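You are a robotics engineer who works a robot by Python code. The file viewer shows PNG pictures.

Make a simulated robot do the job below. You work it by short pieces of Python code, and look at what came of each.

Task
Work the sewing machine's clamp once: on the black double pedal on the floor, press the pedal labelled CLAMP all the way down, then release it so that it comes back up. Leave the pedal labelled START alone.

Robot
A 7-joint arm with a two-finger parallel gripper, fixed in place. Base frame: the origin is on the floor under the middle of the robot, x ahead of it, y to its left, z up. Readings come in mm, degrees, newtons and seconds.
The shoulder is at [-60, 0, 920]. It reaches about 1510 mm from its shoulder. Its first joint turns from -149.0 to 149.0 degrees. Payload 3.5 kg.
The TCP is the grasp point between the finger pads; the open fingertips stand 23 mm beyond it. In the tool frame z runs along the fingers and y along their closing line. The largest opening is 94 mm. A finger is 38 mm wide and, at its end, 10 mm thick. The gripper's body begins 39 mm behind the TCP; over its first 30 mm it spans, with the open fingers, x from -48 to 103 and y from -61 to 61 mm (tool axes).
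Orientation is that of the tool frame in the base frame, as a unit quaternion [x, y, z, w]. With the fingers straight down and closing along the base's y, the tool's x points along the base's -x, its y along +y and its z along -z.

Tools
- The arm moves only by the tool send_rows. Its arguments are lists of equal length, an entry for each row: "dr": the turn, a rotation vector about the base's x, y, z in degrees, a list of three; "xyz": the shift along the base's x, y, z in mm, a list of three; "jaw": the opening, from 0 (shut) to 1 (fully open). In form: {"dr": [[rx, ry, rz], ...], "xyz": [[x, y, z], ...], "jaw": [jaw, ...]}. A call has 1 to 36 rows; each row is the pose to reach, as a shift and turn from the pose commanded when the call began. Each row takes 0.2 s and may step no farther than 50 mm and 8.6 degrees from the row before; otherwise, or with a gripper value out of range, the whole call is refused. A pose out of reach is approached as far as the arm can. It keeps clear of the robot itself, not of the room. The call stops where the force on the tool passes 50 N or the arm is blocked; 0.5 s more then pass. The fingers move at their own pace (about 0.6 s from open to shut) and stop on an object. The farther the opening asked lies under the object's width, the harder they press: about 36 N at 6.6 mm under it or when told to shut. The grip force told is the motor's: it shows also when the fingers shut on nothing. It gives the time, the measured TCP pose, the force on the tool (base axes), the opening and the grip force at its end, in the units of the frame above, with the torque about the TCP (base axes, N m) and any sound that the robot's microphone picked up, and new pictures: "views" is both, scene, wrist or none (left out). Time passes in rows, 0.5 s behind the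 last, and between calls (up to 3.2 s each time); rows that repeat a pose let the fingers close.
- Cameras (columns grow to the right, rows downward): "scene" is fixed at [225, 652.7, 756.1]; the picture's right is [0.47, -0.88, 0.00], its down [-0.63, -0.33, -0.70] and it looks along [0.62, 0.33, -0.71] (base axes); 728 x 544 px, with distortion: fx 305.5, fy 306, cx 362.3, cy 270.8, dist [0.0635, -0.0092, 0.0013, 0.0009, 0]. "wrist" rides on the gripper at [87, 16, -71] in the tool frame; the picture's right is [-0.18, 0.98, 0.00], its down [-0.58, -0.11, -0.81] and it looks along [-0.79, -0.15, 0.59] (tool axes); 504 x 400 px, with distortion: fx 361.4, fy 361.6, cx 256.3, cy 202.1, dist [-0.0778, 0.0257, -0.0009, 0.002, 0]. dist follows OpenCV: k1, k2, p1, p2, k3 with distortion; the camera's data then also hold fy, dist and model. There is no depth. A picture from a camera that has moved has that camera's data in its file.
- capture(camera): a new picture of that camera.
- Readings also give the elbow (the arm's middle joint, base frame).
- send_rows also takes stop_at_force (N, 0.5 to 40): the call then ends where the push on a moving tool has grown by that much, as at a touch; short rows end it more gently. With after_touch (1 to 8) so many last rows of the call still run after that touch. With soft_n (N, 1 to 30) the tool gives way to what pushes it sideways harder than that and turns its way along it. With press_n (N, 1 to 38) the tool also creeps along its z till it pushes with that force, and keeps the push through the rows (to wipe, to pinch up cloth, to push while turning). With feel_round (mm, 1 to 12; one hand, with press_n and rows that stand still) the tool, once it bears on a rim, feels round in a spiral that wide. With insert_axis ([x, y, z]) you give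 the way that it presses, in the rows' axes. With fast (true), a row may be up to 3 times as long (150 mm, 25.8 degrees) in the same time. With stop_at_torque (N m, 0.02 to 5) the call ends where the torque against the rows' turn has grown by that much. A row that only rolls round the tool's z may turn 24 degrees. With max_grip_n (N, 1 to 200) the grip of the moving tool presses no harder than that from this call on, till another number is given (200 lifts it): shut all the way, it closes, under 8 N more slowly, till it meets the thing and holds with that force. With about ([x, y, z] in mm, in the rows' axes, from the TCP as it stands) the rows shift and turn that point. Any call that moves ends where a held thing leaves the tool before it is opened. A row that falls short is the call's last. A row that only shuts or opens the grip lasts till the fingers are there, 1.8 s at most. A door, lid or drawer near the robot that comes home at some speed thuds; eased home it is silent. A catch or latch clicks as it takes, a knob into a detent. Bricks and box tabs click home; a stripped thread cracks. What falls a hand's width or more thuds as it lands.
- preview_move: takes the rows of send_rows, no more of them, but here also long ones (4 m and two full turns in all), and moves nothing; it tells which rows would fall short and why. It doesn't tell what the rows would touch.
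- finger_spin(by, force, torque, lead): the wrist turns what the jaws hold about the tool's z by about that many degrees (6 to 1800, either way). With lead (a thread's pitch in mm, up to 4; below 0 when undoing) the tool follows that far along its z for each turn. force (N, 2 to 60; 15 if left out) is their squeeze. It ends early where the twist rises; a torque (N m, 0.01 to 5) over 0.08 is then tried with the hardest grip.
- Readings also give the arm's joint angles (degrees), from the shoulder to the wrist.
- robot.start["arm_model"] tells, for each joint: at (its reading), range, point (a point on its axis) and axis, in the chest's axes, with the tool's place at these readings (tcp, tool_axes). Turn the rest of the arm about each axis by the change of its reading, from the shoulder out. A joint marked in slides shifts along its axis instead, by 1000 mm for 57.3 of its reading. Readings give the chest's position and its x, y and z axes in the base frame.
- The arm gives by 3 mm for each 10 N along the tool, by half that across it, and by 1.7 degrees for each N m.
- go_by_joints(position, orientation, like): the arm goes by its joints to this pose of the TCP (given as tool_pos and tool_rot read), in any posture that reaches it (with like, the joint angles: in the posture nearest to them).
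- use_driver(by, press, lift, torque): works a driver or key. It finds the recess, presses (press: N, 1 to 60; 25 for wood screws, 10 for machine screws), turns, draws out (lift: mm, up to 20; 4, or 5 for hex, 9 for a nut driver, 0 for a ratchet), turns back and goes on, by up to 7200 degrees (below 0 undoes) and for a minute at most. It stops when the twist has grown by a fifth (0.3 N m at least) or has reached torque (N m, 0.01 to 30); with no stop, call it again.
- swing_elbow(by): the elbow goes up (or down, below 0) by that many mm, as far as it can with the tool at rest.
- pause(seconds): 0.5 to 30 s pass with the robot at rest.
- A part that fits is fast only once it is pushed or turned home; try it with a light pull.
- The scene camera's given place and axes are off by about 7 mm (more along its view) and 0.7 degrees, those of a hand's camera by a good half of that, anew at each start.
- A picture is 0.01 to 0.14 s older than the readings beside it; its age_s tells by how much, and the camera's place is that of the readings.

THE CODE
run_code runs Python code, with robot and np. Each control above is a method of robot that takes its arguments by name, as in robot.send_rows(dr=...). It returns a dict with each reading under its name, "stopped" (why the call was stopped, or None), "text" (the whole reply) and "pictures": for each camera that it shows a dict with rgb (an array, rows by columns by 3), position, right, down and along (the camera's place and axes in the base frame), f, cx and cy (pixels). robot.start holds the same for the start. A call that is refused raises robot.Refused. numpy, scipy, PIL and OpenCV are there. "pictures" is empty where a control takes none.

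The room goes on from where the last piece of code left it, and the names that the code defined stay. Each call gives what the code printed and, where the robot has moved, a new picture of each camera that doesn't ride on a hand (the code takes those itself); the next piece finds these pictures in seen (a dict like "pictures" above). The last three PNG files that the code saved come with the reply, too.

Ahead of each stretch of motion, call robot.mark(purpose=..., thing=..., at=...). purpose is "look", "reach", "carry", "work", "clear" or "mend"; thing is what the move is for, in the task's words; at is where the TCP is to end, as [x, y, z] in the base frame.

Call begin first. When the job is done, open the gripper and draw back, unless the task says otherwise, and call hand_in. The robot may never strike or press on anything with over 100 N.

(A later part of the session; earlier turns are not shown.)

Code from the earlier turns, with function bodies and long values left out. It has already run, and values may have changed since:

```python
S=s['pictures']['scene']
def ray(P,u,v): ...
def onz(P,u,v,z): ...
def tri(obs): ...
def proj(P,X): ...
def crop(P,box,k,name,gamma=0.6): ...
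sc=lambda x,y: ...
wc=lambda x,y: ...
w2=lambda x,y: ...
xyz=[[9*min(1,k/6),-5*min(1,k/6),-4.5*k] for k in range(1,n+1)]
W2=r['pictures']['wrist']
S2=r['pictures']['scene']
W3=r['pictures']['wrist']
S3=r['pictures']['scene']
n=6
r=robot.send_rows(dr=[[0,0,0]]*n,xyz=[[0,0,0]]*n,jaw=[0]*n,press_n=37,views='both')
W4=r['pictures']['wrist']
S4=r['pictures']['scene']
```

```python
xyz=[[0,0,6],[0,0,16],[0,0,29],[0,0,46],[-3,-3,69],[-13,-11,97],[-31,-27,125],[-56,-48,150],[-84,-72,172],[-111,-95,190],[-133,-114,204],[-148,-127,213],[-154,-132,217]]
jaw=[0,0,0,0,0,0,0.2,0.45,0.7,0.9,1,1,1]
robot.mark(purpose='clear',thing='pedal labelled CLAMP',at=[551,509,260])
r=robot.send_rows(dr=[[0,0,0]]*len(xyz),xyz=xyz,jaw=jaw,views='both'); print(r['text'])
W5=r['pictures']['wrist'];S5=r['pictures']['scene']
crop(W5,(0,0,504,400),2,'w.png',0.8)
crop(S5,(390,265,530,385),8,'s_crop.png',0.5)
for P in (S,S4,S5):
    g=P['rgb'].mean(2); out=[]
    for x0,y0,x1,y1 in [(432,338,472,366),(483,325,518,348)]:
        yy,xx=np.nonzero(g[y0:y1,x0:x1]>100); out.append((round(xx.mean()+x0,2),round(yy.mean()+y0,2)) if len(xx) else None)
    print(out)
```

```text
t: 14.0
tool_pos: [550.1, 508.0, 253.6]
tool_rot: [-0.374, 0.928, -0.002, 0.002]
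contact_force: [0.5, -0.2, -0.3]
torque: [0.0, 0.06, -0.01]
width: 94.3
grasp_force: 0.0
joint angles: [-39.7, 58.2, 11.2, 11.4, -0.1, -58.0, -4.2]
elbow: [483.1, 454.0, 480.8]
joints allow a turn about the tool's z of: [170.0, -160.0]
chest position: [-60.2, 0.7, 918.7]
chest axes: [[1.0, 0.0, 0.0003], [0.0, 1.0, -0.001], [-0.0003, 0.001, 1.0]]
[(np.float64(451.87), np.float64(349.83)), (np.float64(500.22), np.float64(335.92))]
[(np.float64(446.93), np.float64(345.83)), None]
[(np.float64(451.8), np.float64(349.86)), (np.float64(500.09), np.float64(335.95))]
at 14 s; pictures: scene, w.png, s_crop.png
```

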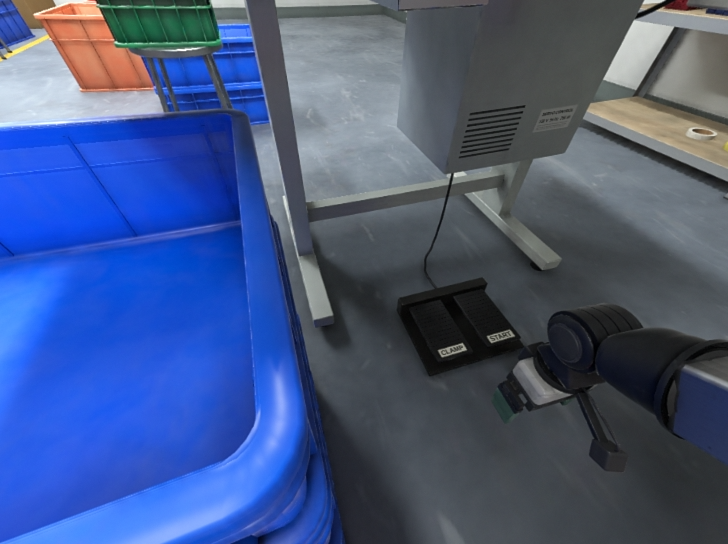

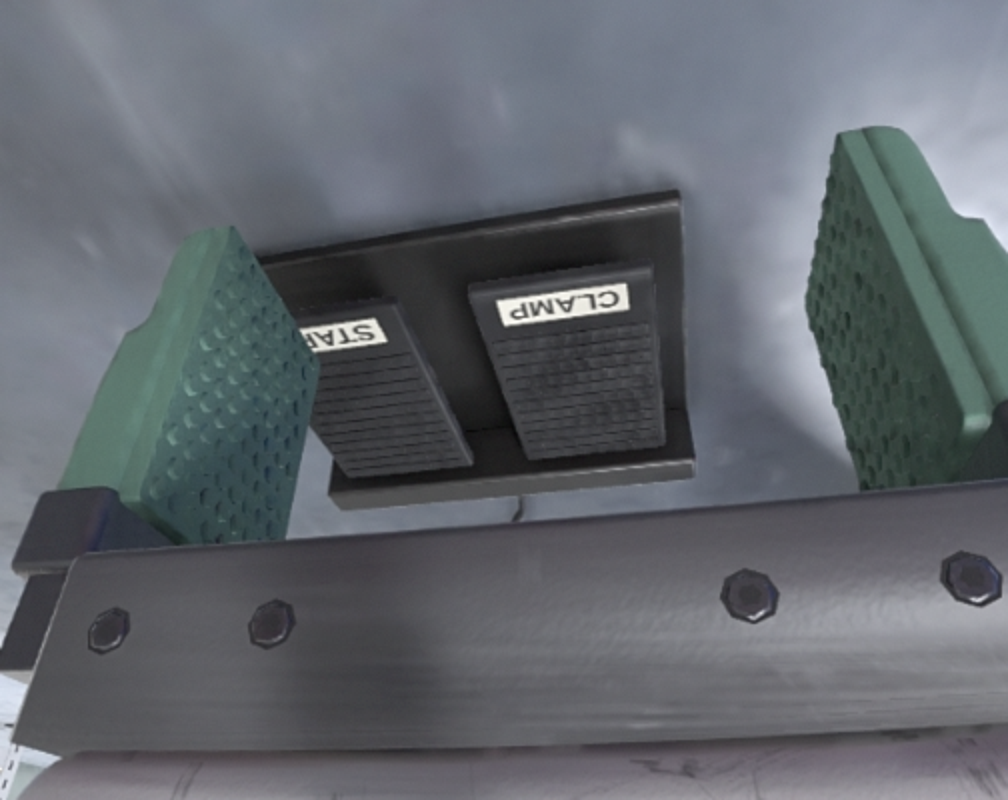

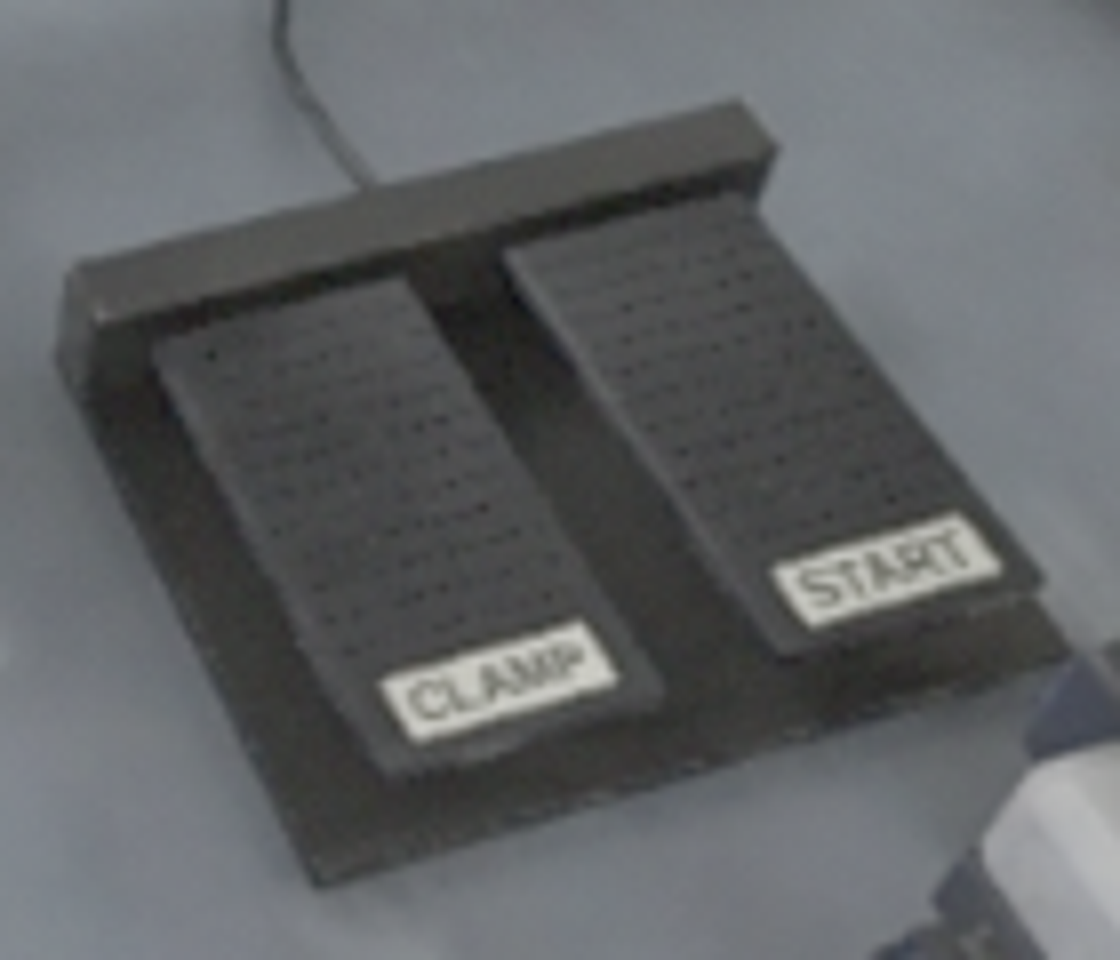

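Request:
hand_in()

```text
Handed in.
```

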